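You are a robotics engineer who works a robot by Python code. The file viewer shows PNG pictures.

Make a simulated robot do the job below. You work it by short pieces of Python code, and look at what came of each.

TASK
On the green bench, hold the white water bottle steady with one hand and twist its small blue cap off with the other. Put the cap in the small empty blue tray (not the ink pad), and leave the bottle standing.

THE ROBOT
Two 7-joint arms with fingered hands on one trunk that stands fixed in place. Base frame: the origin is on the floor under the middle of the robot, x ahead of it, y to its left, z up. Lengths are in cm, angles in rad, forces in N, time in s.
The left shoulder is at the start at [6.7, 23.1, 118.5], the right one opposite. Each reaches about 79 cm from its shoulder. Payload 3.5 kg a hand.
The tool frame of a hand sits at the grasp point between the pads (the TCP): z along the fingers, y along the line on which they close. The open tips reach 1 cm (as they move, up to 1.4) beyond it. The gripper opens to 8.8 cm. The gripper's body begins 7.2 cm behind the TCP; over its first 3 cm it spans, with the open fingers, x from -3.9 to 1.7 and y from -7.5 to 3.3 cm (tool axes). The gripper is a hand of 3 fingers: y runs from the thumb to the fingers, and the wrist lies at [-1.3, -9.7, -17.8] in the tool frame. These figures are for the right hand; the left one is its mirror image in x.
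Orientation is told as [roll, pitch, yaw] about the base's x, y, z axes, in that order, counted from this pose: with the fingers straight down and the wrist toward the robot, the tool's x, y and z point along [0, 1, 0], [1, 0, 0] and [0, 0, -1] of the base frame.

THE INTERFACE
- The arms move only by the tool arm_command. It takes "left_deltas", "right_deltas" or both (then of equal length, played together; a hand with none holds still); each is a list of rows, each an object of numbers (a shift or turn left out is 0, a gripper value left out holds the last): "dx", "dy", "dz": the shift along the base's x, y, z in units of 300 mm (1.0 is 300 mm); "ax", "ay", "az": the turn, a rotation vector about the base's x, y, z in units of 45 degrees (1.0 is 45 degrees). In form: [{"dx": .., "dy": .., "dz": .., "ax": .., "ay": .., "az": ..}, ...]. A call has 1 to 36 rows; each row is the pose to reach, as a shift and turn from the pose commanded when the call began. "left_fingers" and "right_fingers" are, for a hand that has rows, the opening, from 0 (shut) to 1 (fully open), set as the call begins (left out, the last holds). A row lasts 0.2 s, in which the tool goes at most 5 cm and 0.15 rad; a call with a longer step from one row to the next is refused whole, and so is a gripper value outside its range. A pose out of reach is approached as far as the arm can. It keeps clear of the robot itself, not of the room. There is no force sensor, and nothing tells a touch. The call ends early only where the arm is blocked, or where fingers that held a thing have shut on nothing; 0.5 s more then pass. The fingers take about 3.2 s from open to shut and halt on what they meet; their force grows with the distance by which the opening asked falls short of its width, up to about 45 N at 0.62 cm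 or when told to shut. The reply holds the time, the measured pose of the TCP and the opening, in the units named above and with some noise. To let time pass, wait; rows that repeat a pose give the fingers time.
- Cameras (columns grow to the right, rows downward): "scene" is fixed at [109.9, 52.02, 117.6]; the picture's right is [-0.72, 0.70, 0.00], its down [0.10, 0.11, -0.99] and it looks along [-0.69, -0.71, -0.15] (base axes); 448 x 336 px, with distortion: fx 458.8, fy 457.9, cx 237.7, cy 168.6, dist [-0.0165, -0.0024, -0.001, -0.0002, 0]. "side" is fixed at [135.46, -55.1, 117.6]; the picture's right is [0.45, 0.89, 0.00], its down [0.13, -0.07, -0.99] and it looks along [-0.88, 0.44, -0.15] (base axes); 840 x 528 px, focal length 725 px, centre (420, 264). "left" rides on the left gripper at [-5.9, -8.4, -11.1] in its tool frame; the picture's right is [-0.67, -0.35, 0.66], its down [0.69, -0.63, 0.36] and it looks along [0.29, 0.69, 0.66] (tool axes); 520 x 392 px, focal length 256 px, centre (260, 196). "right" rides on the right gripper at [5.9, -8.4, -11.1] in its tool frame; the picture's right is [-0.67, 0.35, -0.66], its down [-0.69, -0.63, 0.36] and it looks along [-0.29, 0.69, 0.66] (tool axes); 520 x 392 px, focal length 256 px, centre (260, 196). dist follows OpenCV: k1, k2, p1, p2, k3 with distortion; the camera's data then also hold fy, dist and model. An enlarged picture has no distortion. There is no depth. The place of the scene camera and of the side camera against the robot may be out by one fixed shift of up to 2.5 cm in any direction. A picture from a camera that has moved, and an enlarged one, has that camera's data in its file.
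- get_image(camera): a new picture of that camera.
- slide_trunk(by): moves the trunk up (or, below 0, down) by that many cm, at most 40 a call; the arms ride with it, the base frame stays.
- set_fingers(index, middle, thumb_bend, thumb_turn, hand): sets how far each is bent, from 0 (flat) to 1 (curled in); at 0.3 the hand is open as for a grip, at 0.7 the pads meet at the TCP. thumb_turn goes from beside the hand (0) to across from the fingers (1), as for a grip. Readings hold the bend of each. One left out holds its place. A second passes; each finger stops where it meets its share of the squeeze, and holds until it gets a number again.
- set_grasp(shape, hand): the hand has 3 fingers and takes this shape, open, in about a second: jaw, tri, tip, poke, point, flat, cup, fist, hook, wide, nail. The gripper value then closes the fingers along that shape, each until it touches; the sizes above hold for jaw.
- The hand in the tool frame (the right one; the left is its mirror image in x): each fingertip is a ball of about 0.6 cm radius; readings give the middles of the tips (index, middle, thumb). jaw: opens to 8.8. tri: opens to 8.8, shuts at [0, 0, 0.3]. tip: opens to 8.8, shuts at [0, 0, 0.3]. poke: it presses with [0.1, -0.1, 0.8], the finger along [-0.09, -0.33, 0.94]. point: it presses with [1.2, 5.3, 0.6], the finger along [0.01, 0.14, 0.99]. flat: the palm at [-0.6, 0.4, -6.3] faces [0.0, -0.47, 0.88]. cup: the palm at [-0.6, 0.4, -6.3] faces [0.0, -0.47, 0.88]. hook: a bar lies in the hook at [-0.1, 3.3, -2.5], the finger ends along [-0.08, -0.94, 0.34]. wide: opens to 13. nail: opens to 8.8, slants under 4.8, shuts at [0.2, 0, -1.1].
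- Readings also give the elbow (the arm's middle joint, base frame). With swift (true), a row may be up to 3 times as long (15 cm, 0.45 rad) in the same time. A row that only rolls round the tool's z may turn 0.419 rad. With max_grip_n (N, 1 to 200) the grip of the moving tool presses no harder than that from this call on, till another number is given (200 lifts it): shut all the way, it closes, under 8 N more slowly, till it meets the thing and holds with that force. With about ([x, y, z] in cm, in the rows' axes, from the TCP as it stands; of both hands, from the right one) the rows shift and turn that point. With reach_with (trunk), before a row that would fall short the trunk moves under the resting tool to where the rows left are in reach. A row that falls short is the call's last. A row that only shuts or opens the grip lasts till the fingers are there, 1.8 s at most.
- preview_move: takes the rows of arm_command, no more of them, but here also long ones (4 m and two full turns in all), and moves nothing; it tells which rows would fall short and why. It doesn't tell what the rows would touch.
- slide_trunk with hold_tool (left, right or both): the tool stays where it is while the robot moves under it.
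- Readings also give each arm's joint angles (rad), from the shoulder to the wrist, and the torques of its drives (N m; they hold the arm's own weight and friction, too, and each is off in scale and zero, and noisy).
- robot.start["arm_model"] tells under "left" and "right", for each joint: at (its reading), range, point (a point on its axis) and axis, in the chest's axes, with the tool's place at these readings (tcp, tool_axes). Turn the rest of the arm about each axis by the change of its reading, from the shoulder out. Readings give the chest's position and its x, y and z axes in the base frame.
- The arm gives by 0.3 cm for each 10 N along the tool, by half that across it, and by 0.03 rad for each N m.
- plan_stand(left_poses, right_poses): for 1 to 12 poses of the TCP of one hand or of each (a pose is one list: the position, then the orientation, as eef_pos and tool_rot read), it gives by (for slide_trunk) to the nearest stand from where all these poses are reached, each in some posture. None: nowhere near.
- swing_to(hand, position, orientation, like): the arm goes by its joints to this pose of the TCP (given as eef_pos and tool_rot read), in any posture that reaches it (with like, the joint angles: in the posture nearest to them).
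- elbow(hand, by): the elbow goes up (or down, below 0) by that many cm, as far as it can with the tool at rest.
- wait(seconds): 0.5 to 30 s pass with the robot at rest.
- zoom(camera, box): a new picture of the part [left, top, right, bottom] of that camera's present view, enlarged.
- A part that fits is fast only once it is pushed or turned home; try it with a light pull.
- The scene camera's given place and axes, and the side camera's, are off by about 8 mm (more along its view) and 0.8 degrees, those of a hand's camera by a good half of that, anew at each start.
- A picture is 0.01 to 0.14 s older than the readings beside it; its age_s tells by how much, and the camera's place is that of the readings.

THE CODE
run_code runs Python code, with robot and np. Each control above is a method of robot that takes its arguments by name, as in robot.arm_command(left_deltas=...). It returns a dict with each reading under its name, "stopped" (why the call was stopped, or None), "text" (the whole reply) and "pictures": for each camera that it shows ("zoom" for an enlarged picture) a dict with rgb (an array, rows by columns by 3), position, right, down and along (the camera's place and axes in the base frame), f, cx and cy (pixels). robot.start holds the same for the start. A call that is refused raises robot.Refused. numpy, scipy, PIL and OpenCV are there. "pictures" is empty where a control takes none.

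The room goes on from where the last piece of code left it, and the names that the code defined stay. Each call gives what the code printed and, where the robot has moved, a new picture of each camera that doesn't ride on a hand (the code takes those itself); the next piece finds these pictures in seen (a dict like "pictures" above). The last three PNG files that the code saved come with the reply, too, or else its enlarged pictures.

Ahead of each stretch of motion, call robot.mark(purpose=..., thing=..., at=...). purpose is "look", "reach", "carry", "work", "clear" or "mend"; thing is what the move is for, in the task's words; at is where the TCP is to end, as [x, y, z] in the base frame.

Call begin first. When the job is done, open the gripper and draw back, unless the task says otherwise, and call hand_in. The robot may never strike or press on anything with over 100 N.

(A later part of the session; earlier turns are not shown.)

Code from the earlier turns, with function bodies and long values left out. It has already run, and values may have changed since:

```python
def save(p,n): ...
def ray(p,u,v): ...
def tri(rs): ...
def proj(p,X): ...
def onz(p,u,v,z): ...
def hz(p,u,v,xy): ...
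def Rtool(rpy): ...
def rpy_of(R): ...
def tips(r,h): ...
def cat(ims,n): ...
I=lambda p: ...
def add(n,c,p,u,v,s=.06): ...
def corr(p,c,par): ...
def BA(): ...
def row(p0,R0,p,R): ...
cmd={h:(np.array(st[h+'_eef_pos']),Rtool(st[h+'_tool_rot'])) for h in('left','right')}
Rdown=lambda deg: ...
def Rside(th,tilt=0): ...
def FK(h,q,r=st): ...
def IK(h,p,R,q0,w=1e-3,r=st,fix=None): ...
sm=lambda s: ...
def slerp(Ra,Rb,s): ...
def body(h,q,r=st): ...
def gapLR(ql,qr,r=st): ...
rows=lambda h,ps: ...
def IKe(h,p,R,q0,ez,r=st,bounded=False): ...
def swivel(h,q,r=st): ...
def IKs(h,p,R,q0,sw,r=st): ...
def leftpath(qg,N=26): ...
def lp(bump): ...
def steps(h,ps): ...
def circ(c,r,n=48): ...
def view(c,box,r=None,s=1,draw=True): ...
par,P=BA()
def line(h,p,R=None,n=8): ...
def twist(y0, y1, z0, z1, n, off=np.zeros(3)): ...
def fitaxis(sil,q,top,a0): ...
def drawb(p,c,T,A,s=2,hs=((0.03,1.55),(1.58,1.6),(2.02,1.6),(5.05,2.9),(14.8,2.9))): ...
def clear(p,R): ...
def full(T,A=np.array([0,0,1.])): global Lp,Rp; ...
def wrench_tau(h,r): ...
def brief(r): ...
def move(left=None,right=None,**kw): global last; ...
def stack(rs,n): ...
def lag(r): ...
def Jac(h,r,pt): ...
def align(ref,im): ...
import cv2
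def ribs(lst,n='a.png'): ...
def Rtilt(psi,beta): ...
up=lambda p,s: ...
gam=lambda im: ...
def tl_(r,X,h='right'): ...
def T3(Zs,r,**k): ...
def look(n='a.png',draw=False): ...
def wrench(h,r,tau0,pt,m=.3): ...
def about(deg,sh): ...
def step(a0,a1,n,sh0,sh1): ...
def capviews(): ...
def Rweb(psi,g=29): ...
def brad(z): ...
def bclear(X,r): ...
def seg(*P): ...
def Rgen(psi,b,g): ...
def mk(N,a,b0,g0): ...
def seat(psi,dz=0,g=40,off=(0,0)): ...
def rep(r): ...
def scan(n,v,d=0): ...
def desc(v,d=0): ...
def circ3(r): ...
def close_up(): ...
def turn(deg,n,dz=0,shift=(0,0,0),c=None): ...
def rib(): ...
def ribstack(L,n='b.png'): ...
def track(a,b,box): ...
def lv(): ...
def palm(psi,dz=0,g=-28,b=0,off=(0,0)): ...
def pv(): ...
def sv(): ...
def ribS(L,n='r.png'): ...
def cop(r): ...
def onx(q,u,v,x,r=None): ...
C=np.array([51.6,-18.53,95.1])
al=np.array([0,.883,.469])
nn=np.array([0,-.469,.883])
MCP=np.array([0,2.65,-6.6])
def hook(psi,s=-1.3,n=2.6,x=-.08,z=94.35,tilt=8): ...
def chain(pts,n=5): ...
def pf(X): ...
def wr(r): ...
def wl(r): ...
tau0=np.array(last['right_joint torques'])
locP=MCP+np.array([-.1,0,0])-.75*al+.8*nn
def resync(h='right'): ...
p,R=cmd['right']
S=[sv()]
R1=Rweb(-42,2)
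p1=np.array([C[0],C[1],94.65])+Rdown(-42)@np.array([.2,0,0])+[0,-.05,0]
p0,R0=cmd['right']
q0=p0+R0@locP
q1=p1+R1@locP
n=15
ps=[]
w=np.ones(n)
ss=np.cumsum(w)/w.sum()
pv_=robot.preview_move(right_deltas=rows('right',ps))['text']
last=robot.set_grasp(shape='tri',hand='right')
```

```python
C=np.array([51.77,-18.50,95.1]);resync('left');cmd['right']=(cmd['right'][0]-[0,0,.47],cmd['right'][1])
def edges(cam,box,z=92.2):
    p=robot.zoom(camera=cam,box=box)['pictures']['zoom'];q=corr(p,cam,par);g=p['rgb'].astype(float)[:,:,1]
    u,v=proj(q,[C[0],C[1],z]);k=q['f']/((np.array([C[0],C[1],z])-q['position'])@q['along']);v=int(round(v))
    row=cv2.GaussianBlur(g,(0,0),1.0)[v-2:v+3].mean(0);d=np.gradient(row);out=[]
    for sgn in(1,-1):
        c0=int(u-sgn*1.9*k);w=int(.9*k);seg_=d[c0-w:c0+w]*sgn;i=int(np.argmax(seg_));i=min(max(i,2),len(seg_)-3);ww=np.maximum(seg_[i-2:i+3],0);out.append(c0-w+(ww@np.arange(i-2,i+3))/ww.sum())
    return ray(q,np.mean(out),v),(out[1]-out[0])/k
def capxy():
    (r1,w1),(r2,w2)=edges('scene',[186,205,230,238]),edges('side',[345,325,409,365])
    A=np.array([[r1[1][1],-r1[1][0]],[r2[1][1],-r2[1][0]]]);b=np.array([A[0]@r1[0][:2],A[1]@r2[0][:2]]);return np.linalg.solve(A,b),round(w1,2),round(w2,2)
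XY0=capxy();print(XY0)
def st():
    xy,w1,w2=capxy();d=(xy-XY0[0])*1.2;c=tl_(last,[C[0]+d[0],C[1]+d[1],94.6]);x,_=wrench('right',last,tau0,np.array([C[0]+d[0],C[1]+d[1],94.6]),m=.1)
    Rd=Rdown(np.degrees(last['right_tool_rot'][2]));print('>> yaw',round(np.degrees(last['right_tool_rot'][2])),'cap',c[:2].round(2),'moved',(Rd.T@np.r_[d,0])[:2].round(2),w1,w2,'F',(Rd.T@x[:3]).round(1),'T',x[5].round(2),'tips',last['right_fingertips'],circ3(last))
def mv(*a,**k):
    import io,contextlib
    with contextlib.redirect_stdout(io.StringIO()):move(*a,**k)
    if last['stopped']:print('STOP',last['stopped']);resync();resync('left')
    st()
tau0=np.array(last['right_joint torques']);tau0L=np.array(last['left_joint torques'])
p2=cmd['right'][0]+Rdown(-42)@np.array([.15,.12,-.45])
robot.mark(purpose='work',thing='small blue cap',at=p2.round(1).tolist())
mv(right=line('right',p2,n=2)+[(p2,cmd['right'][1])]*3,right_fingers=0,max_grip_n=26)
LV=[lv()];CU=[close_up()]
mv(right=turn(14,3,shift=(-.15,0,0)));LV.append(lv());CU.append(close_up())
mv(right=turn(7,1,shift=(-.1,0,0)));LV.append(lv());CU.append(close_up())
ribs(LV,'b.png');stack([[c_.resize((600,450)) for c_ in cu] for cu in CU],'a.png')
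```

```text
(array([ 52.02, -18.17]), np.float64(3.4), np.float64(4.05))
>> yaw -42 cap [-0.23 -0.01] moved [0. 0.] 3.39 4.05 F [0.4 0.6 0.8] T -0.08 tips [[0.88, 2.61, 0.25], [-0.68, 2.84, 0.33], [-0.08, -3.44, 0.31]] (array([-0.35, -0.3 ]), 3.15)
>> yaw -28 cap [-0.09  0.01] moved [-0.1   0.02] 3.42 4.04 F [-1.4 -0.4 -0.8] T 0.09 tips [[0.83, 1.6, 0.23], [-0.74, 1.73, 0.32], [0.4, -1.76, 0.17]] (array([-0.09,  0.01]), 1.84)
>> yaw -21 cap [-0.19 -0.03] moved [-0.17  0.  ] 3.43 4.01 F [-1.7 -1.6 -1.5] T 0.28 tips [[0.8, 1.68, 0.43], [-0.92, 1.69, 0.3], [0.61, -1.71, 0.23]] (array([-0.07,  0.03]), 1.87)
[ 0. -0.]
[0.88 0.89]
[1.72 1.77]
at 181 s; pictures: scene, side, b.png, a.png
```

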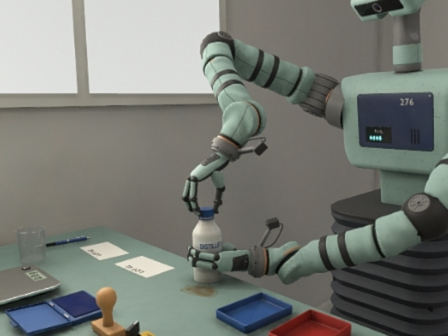

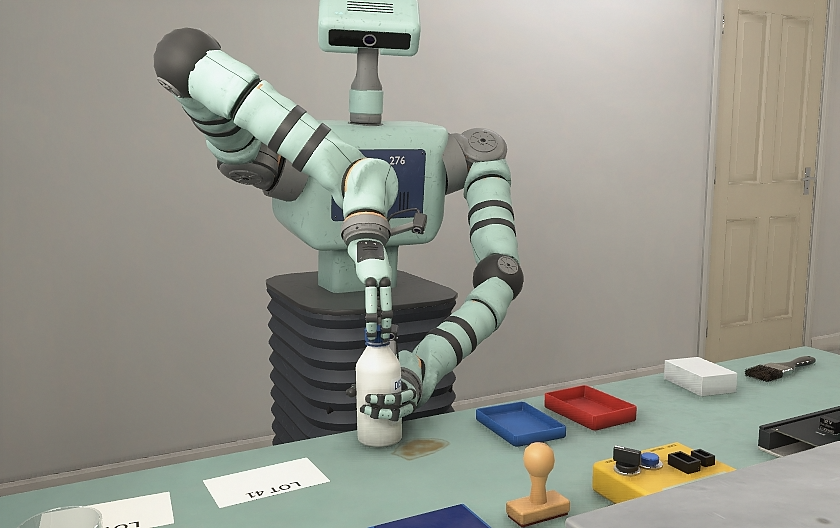

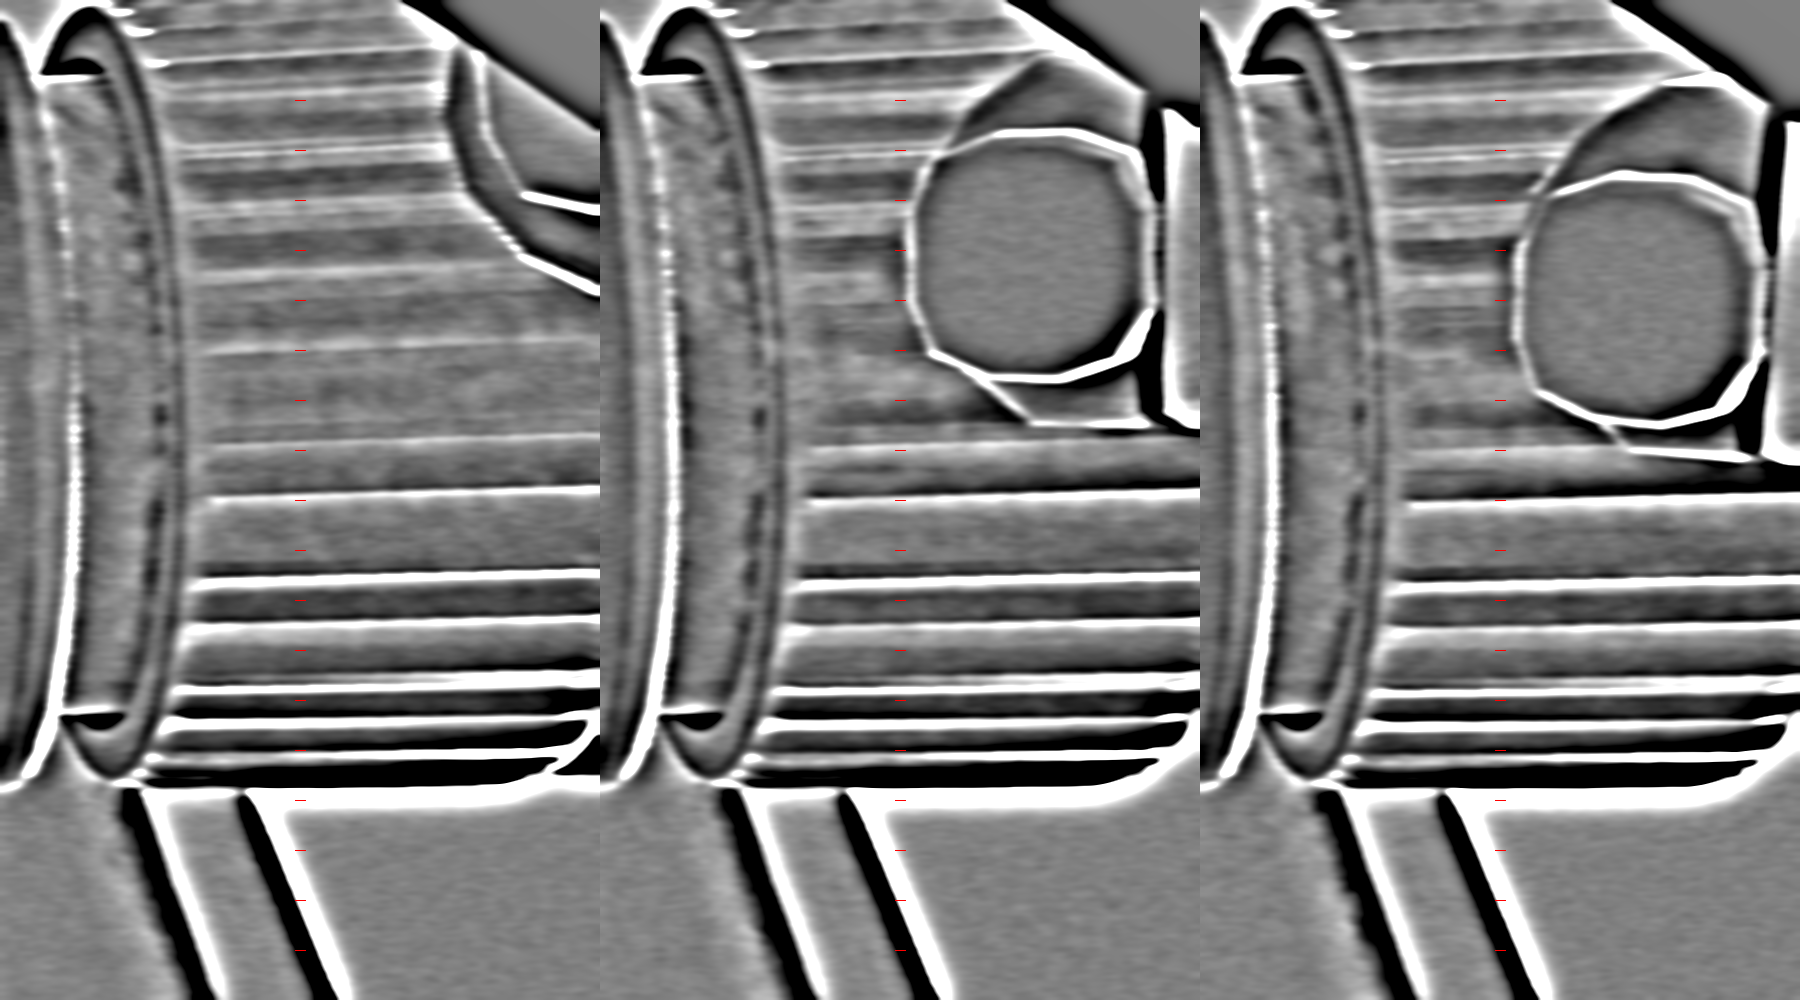

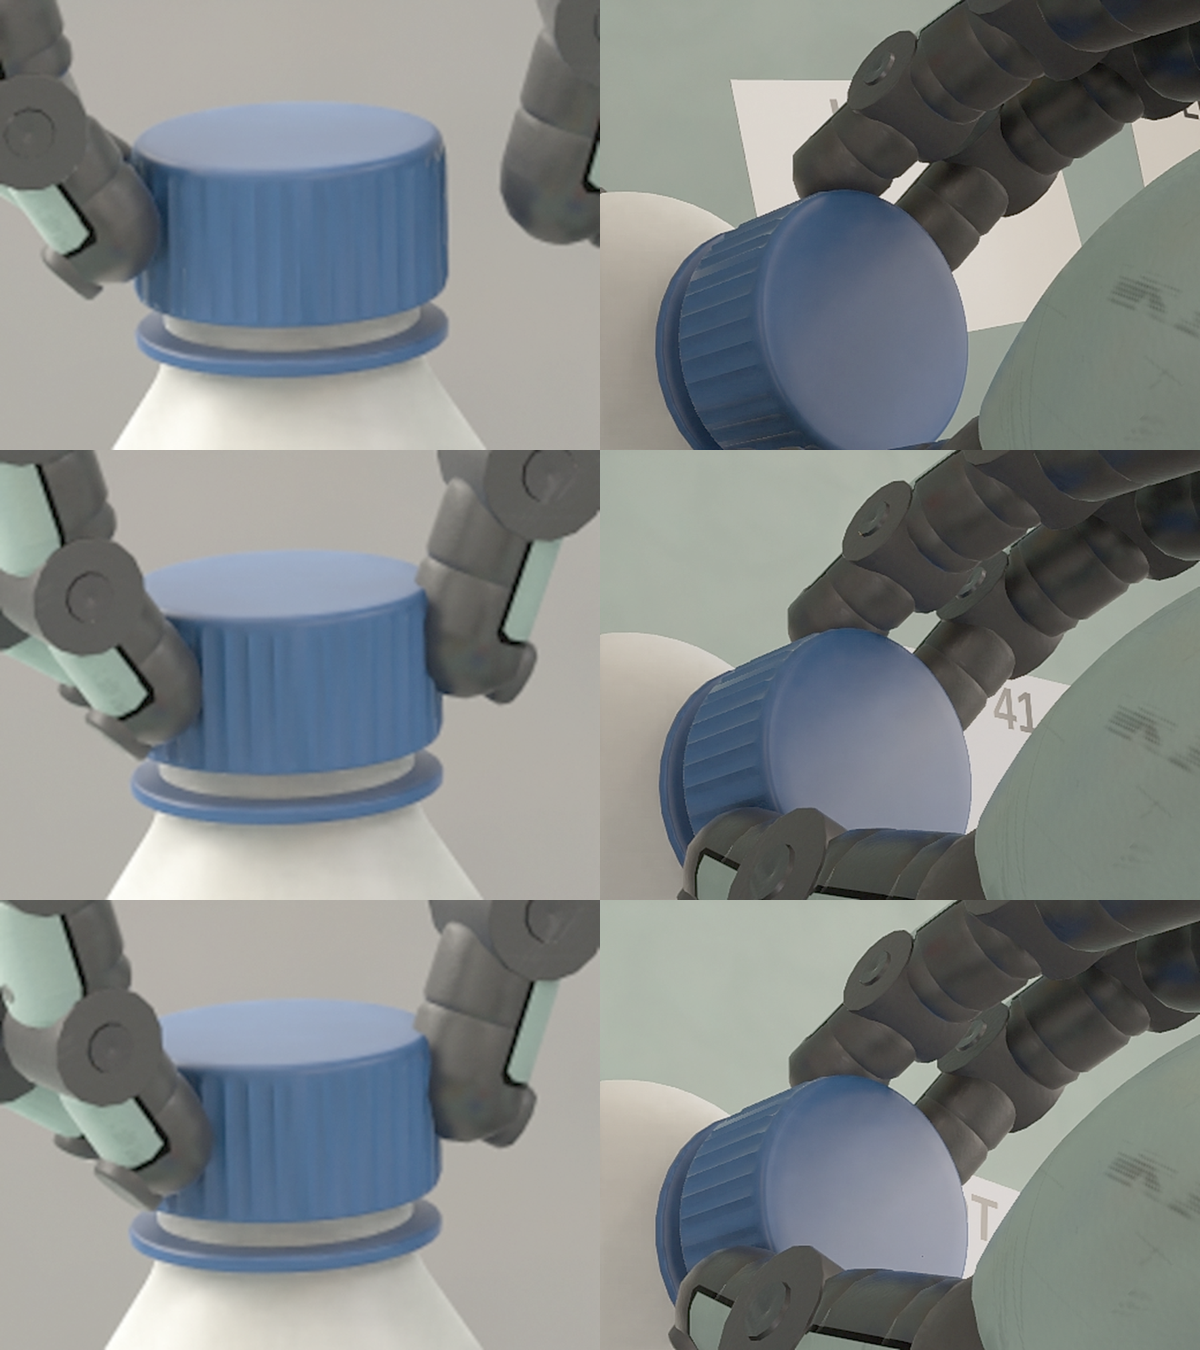

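```python
LV=LV[-1:];CU=CU[-1:]
for i in range(2):
    mv(right=turn(6,2,shift=(-.25,0,0)));LV.append(lv());CU.append(close_up());print(np.array(last['right_joint torques'])-tau0)
    t=np.array(last['right_fingertips'])
    if t[2,0]>1.3 or t[2,0]<.4:break
ribs(LV,'b.png');stack([[c_.resize((600,450)) for c_ in cu] for cu in CU],'a.png')
```

```text
>> yaw -16 cap [-0.08 -0.19] moved [-0.31 -0.03] 3.49 4.03 F [-2.6 -1.1  0.9] T 0.55 tips [[0.8, 1.68, 0.43], [-1.04, 1.69, 0.17], [0.61, -1.71, 0.23]] (array([-0.13,  0.03]), 1.89)
[-1.87 -0.5  -0.52  0.64  0.03 -0.33 -0.57]
>> yaw -10 cap [ 0.02 -0.12] moved [-0.38  0.07] 3.52 4.02 F [-2.2 -0.6  1.2] T 0.63 tips [[0.8, 1.68, 0.43], [-0.91, 1.73, 0.3], [0.47, -1.8, 0.26]] (array([-0.1 ,  0.01]), 1.9)
[-2.35 -0.42 -0.32  0.89 -0.21 -0.39 -0.61]
[ 0.02 -0.  ]
[2.74 5.8 ]
[3.36 7.05]
at 183 s; pictures: scene, side, b.png, a.png
```

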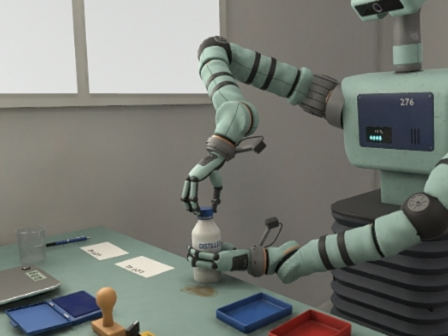

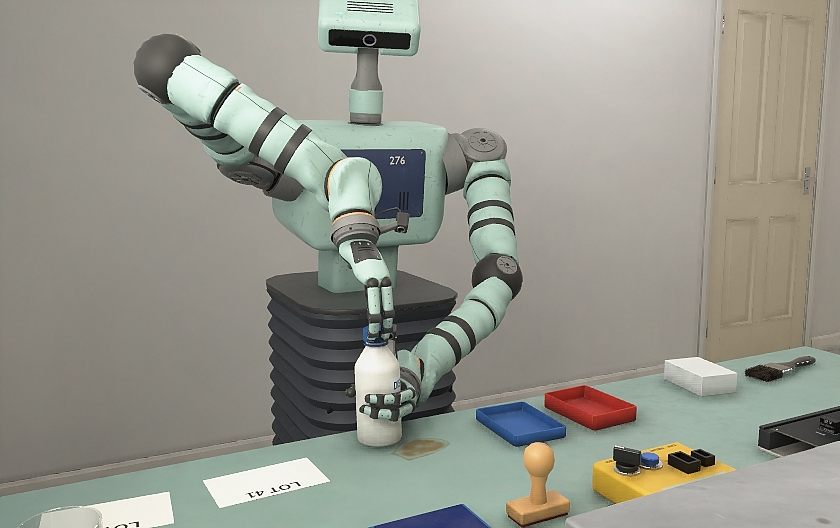

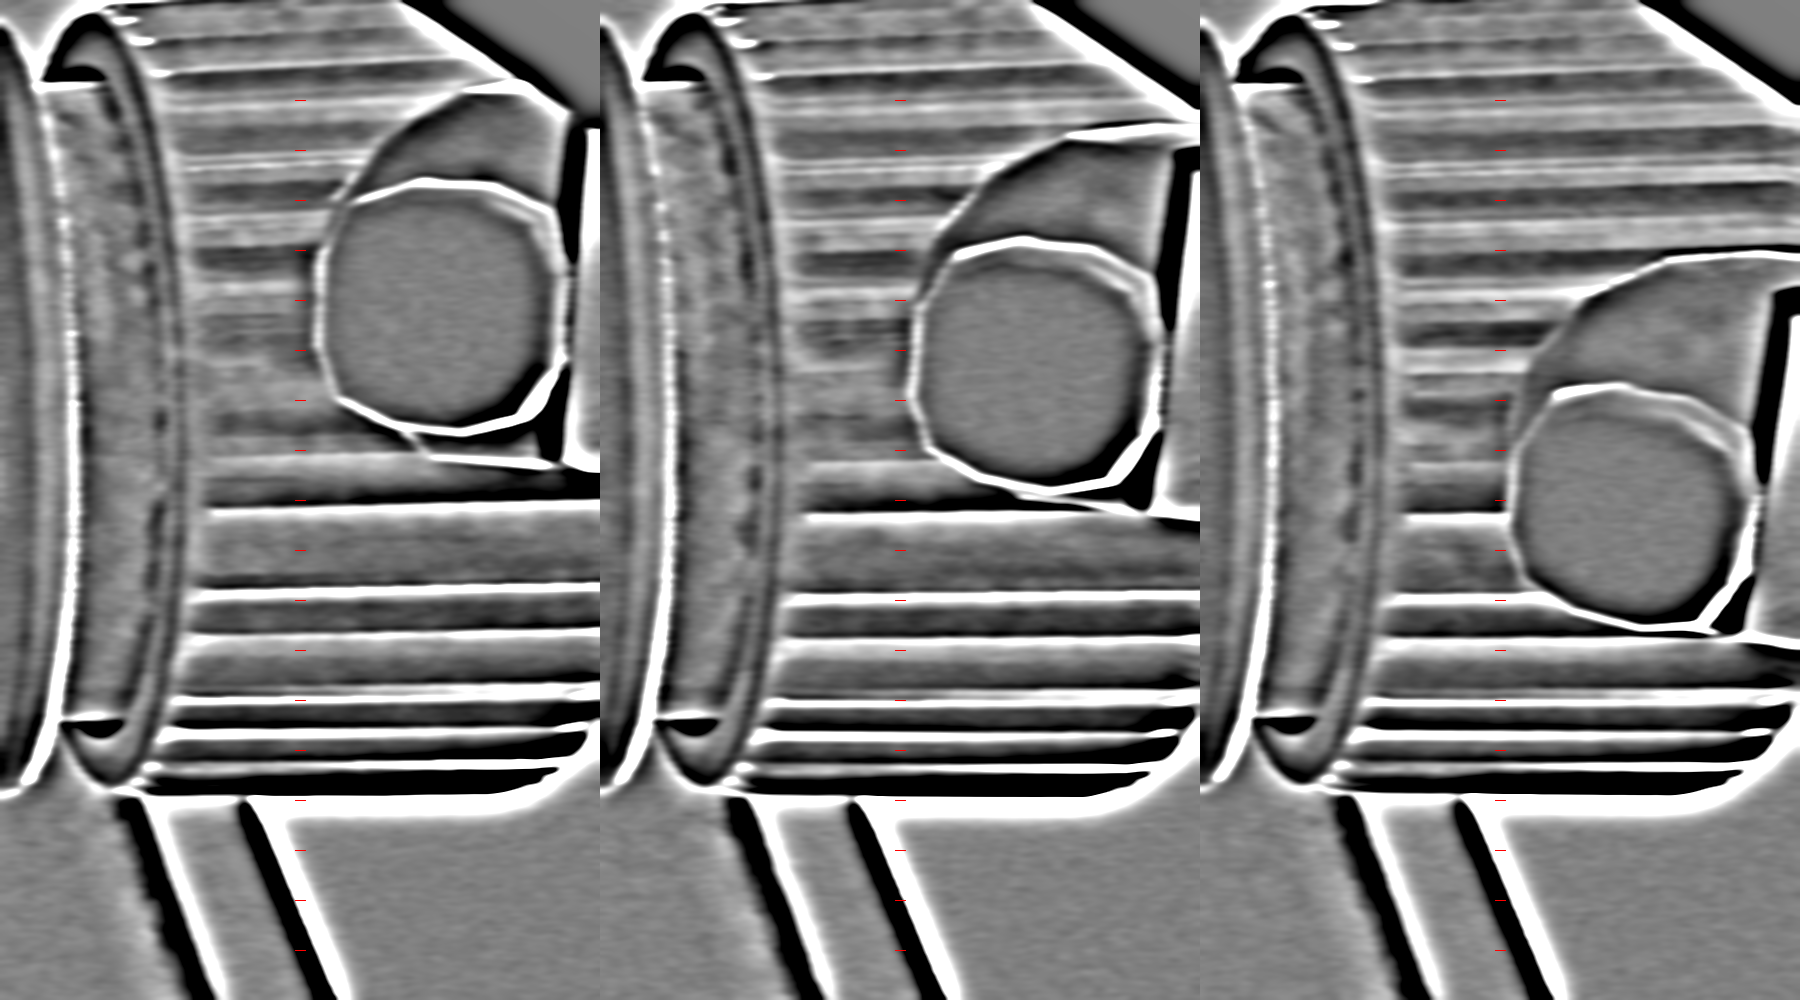

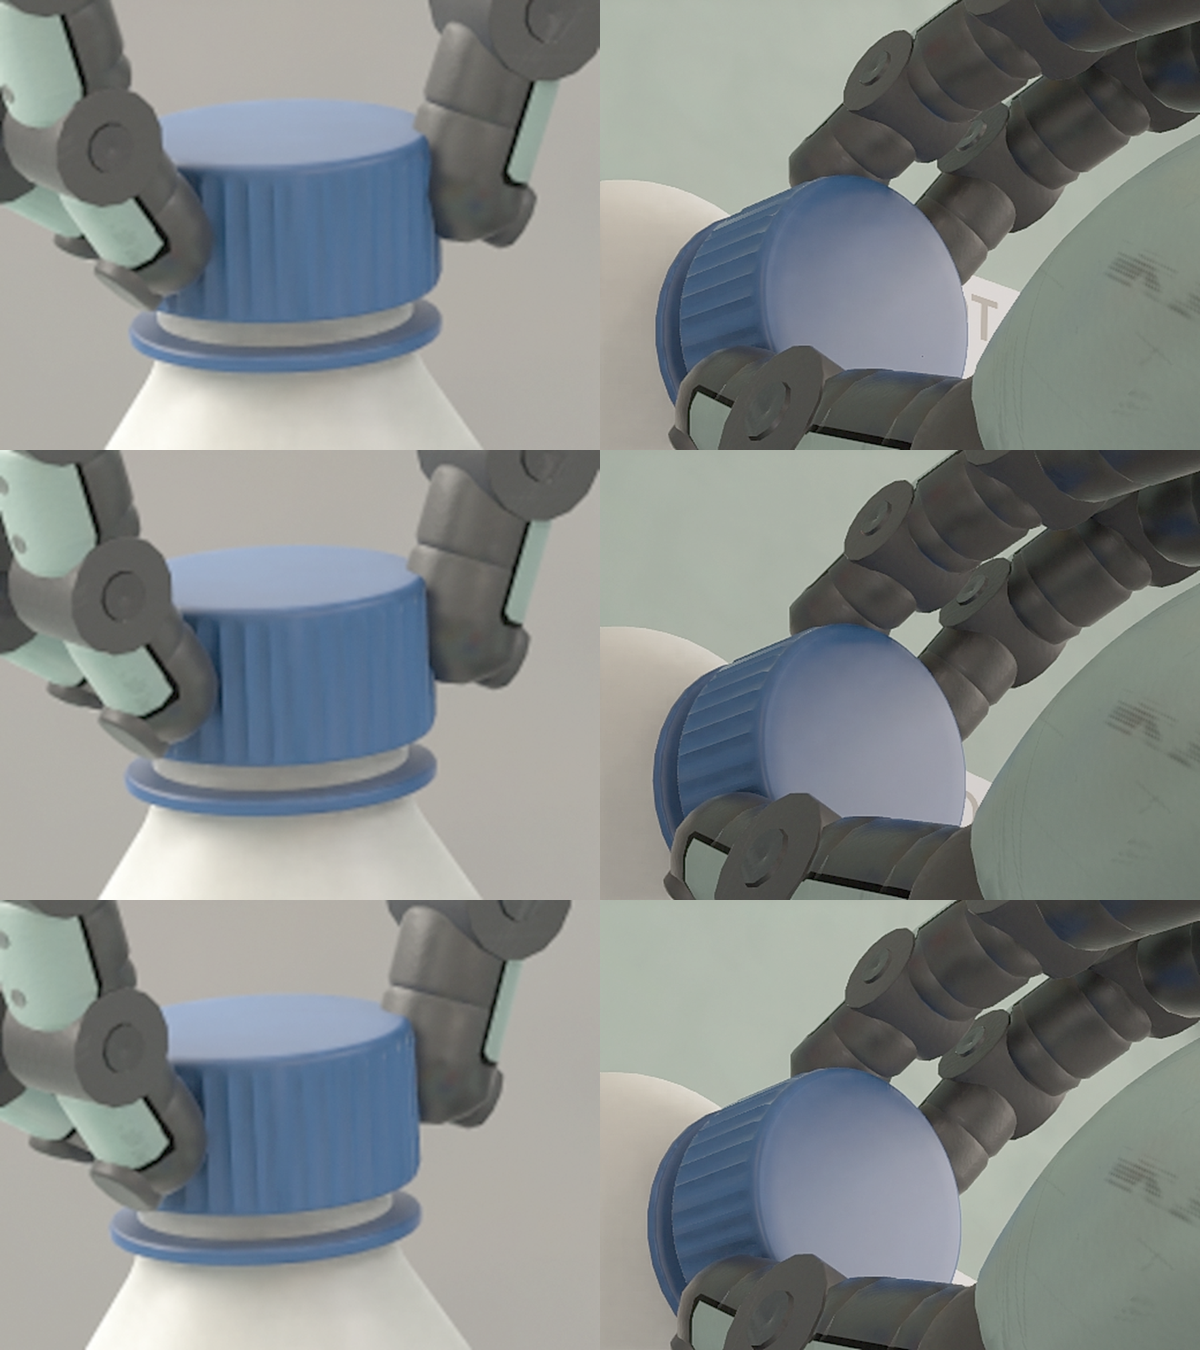

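```python
LV=LV[-1:];CU=CU[-1:]
for F,sh in((36,0),(200,-.05)):
    mv(right=[cmd['right']]+turn(9,3,shift=(sh,0,0)),right_fingers=0,max_grip_n=F);LV.append(lv());CU.append(close_up());print(np.array(last['right_joint torques'])-tau0)
    t=np.array(last['right_fingertips'])
    if t[2,0]>1.3 or t[2,0]<.35:break
ribs(LV,'b.png');stack([[c_.resize((600,450)) for c_ in cu] for cu in CU],'a.png')
```

```text
>> yaw -1 cap [-0.6  -0.12] moved [-0.86  0.06] 3.73 4.31 F [-9.2 -1.7  0.1] T 0.42 tips [[0.23, 1.61, 0.25], [-0.67, 1.88, 0.28], [-0.04, -1.71, 0.19]] (array([-0.74,  0.02]), 1.86)
[-3.77  2.55 -2.19 -0.62 -0.13 -1.65 -0.66]
[-0.01  0.  ]
[11.03 17.77]
at 184 s; pictures: scene, side, b.png, a.png
```

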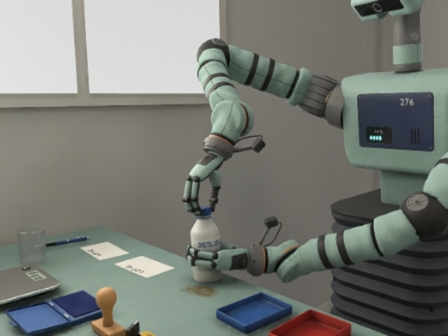

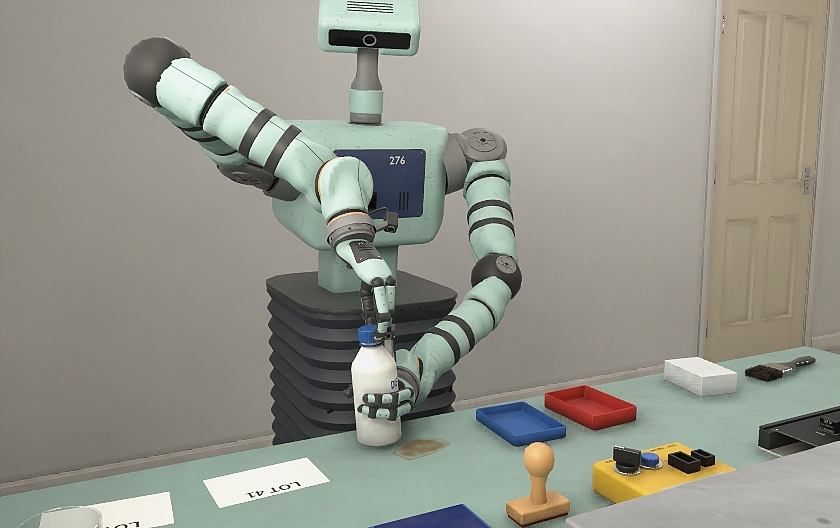

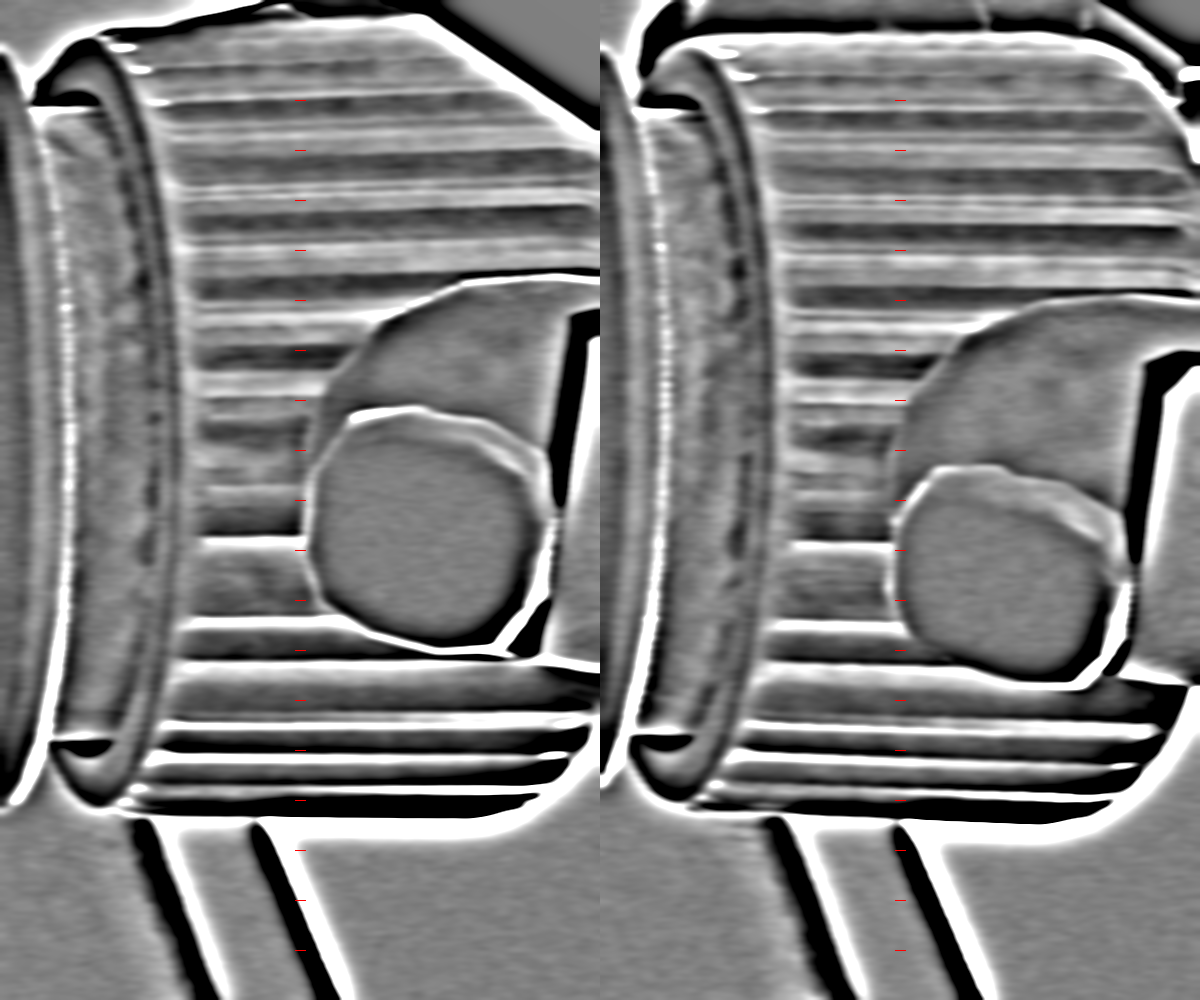

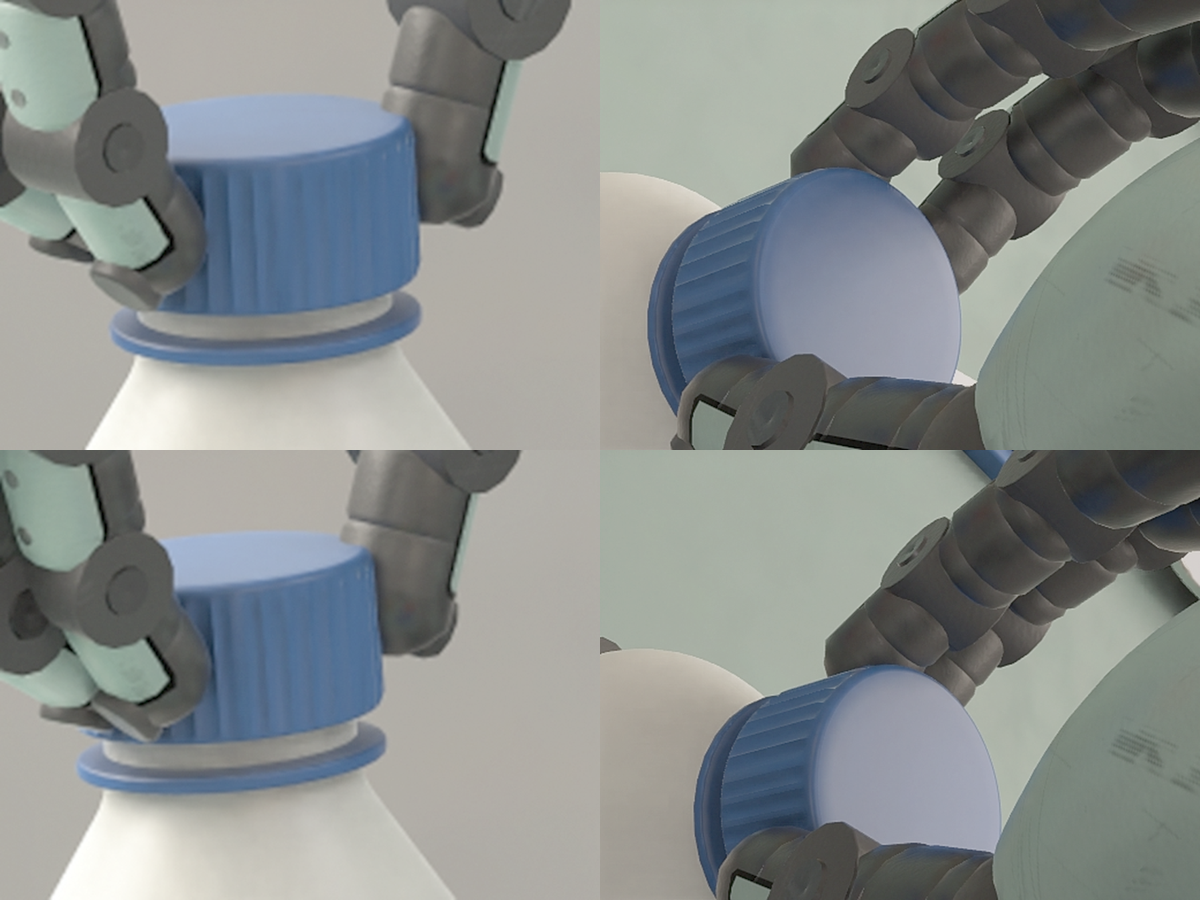

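```python
robot.mark(purpose='mend',thing='small blue cap',at=[51.8,-18.3,94.7])
p3=np.array([C[0],C[1],94.62])+Rdown(-12)@np.array([.15,0,0])+[.08,-.07,0]
pa=cmd['right'][0]+Rdown(0)@np.array([.5,0,0])
mv(right=line('right',pa,n=3),right_fingers=.5)
mv(right=line('right',p3,Rweb(-12,2),n=3));look(draw=True)
```

```text
>> yaw 0 cap [0.04 0.08] moved [-0.06  0.01] 3.41 4.06 F [1.9 0.4 1.1] T 0.01 tips [[0.35, 2.78, 0.34], [-0.67, 2.87, 0.29], [-0.02, -3.02, 0.22]] (array([-0.42, -0.08]), 2.96)
>> yaw -12 cap [-0.13 -0.11] moved [-0.04  0.01] 3.4 4.07 F [1.7 1.  2.4] T 0.04 tips [[0.62, 2.77, 0.51], [-0.67, 2.87, 0.29], [0.06, -2.88, 0.24]] (array([-0.24,  0.  ]), 2.9)
at 186 s; pictures: scene, side, a.png
```

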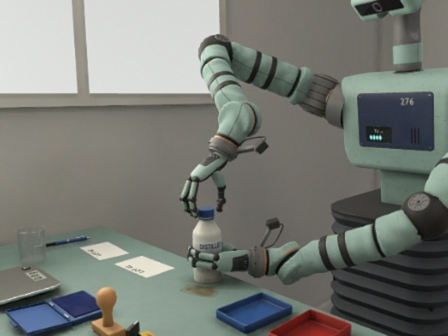

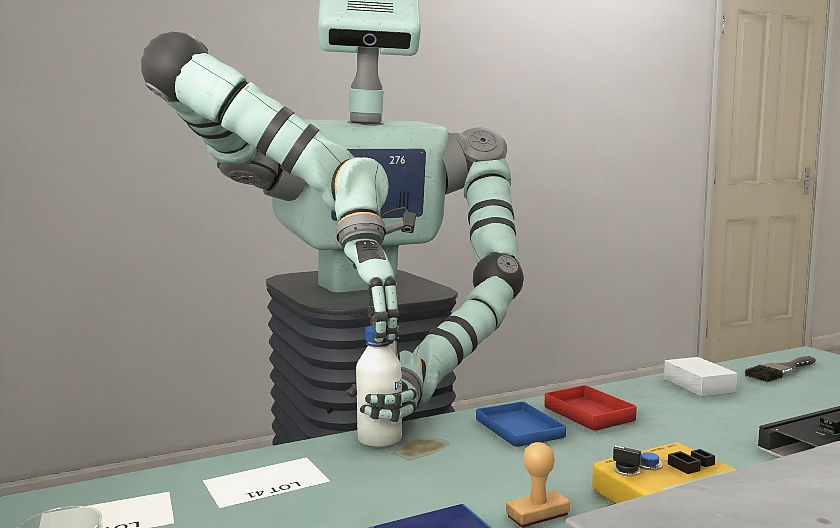

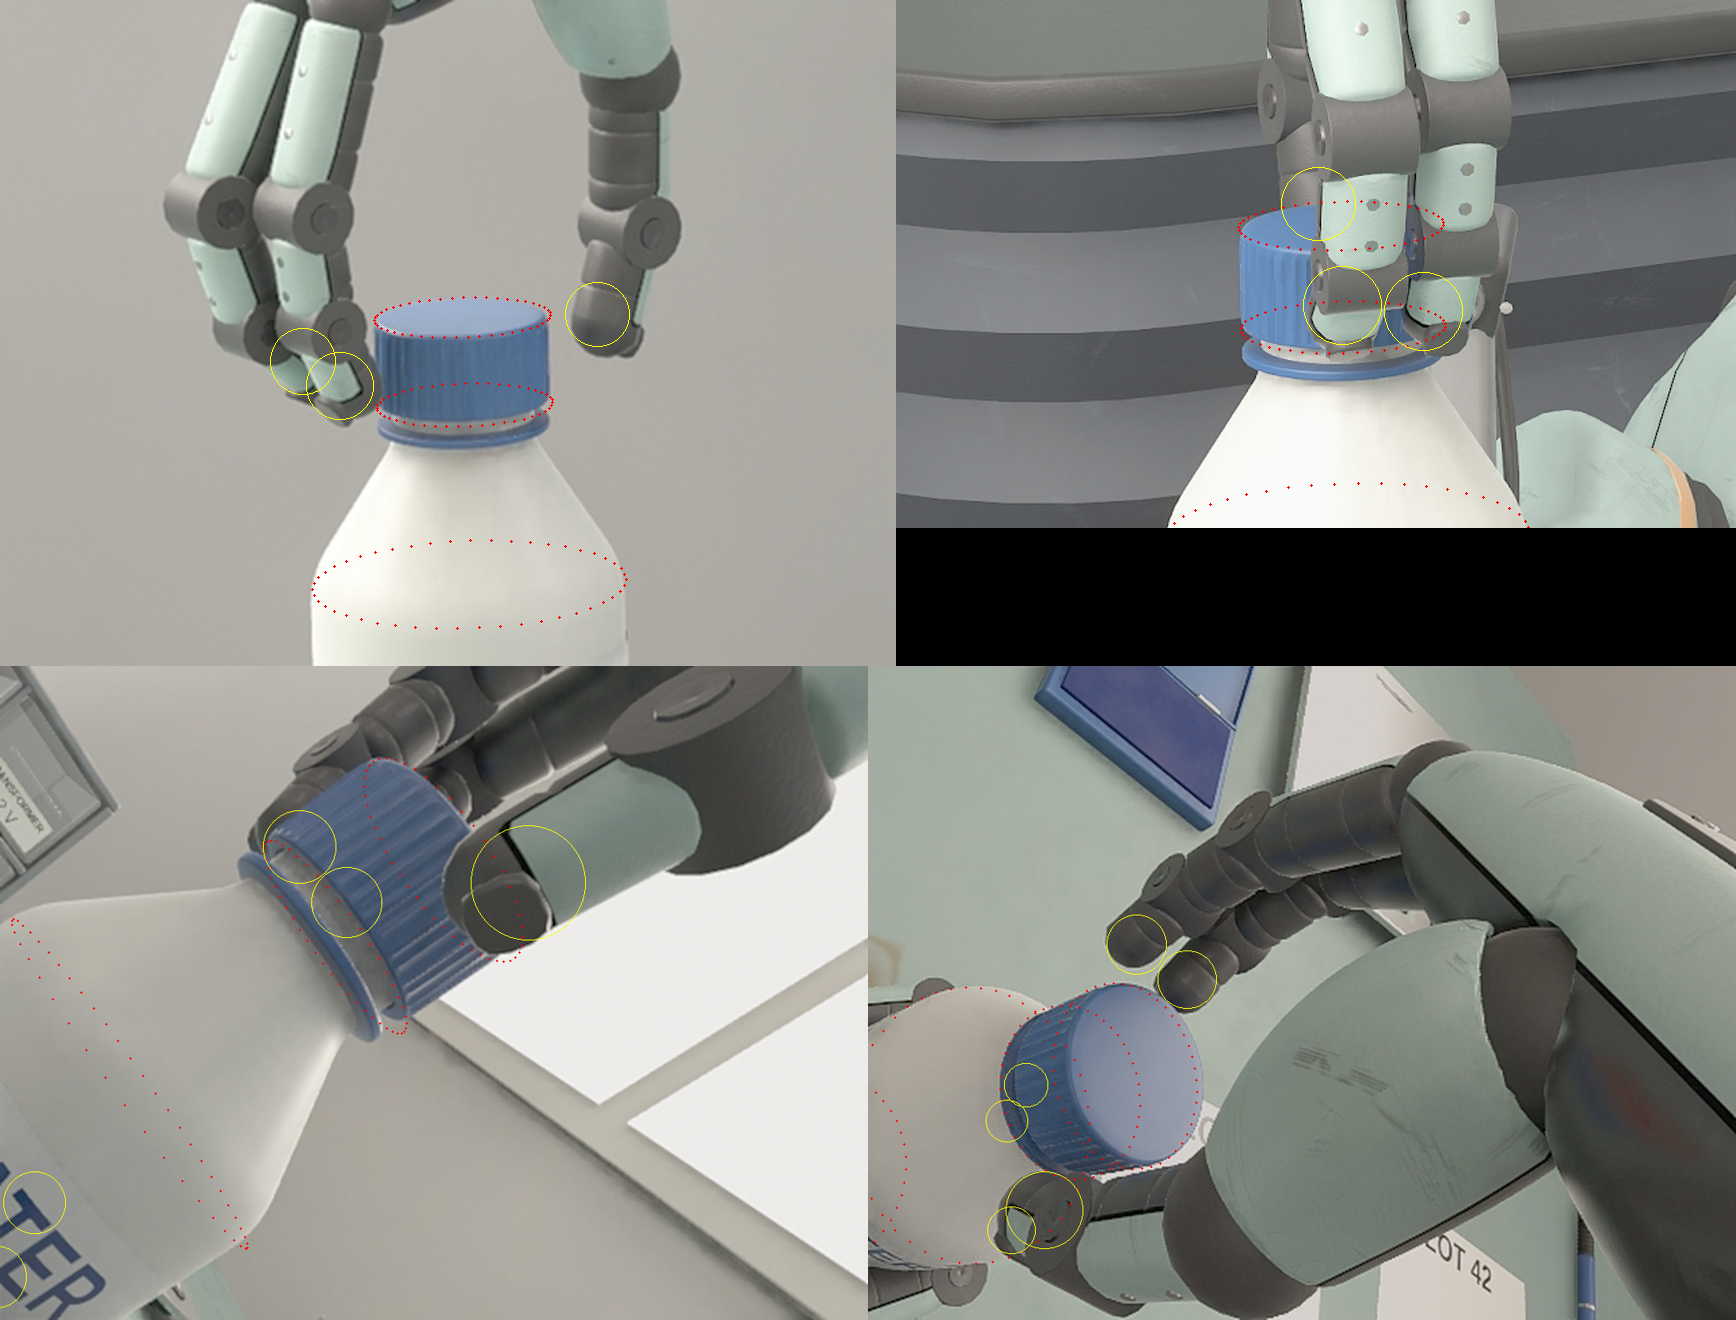

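```python
tau0=np.array(last['right_joint torques']);tau0L=np.array(last['left_joint torques'])
p2=cmd['right'][0]+Rdown(-12)@np.array([.17,-.1,0])
robot.mark(purpose='work',thing='small blue cap',at=p2.round(1).tolist())
mv(right=line('right',p2,n=1)+[(p2,cmd['right'][1])]*4,right_fingers=0,max_grip_n=200)
LV=[lv()];CU=[close_up()]
mv(right=turn(16,4,shift=(-.25,0,0)));LV.append(lv());CU.append(close_up());print(np.array(last['right_joint torques'])-tau0)
mv(right=turn(7,2,shift=(-.1,0,0)));LV.append(lv());CU.append(close_up());print(np.array(last['right_joint torques'])-tau0)
ribs(LV,'b.png');stack([[c_.resize((600,450)) for c_ in cu] for cu in CU],'a.png')
```

```text
>> yaw -12 cap [-0.44  0.11] moved [-0.07 -0.01] 3.41 4.09 F [-1.1 -1.9 -2.3] T -0.08 tips [[0.91, 1.45, 0.27], [-0.83, 1.87, 0.32], [0.11, -1.71, 0.18]] (array([-0.34,  0.09]), 1.85)
>> yaw 4 cap [-0.25 -0.15] moved [-0.2 -0.1] 3.46 4.07 F [-1.1 -3.8 -2.8] T 0.14 tips [[0.74, 1.44, 0.29], [-0.84, 1.68, 0.19], [0.68, -1.67, 0.29]] (array([-0.3, -0.1]), 1.86)
[-0.26  0.45  0.15  1.46  0.1  -0.14 -0.16]
>> yaw 11 cap [-0.52 -0.14] moved [-0.47 -0.15] 3.6 4.2 F [-5.7 -4.9 -1.5] T 0.24 tips [[0.68, 1.09, 0.29], [-0.88, 1.77, 0.25], [0.55, -1.39, 0.09]] (array([-0.76, -0.08]), 1.85)
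[-1.43  1.53 -1.72 -0.15  0.14 -1.05 -0.41]
[ 0.01 -0.  ]
[1.62 2.16]
[ 8.45 11.71]
at 190 s; pictures: scene, side, b.png, a.png
```

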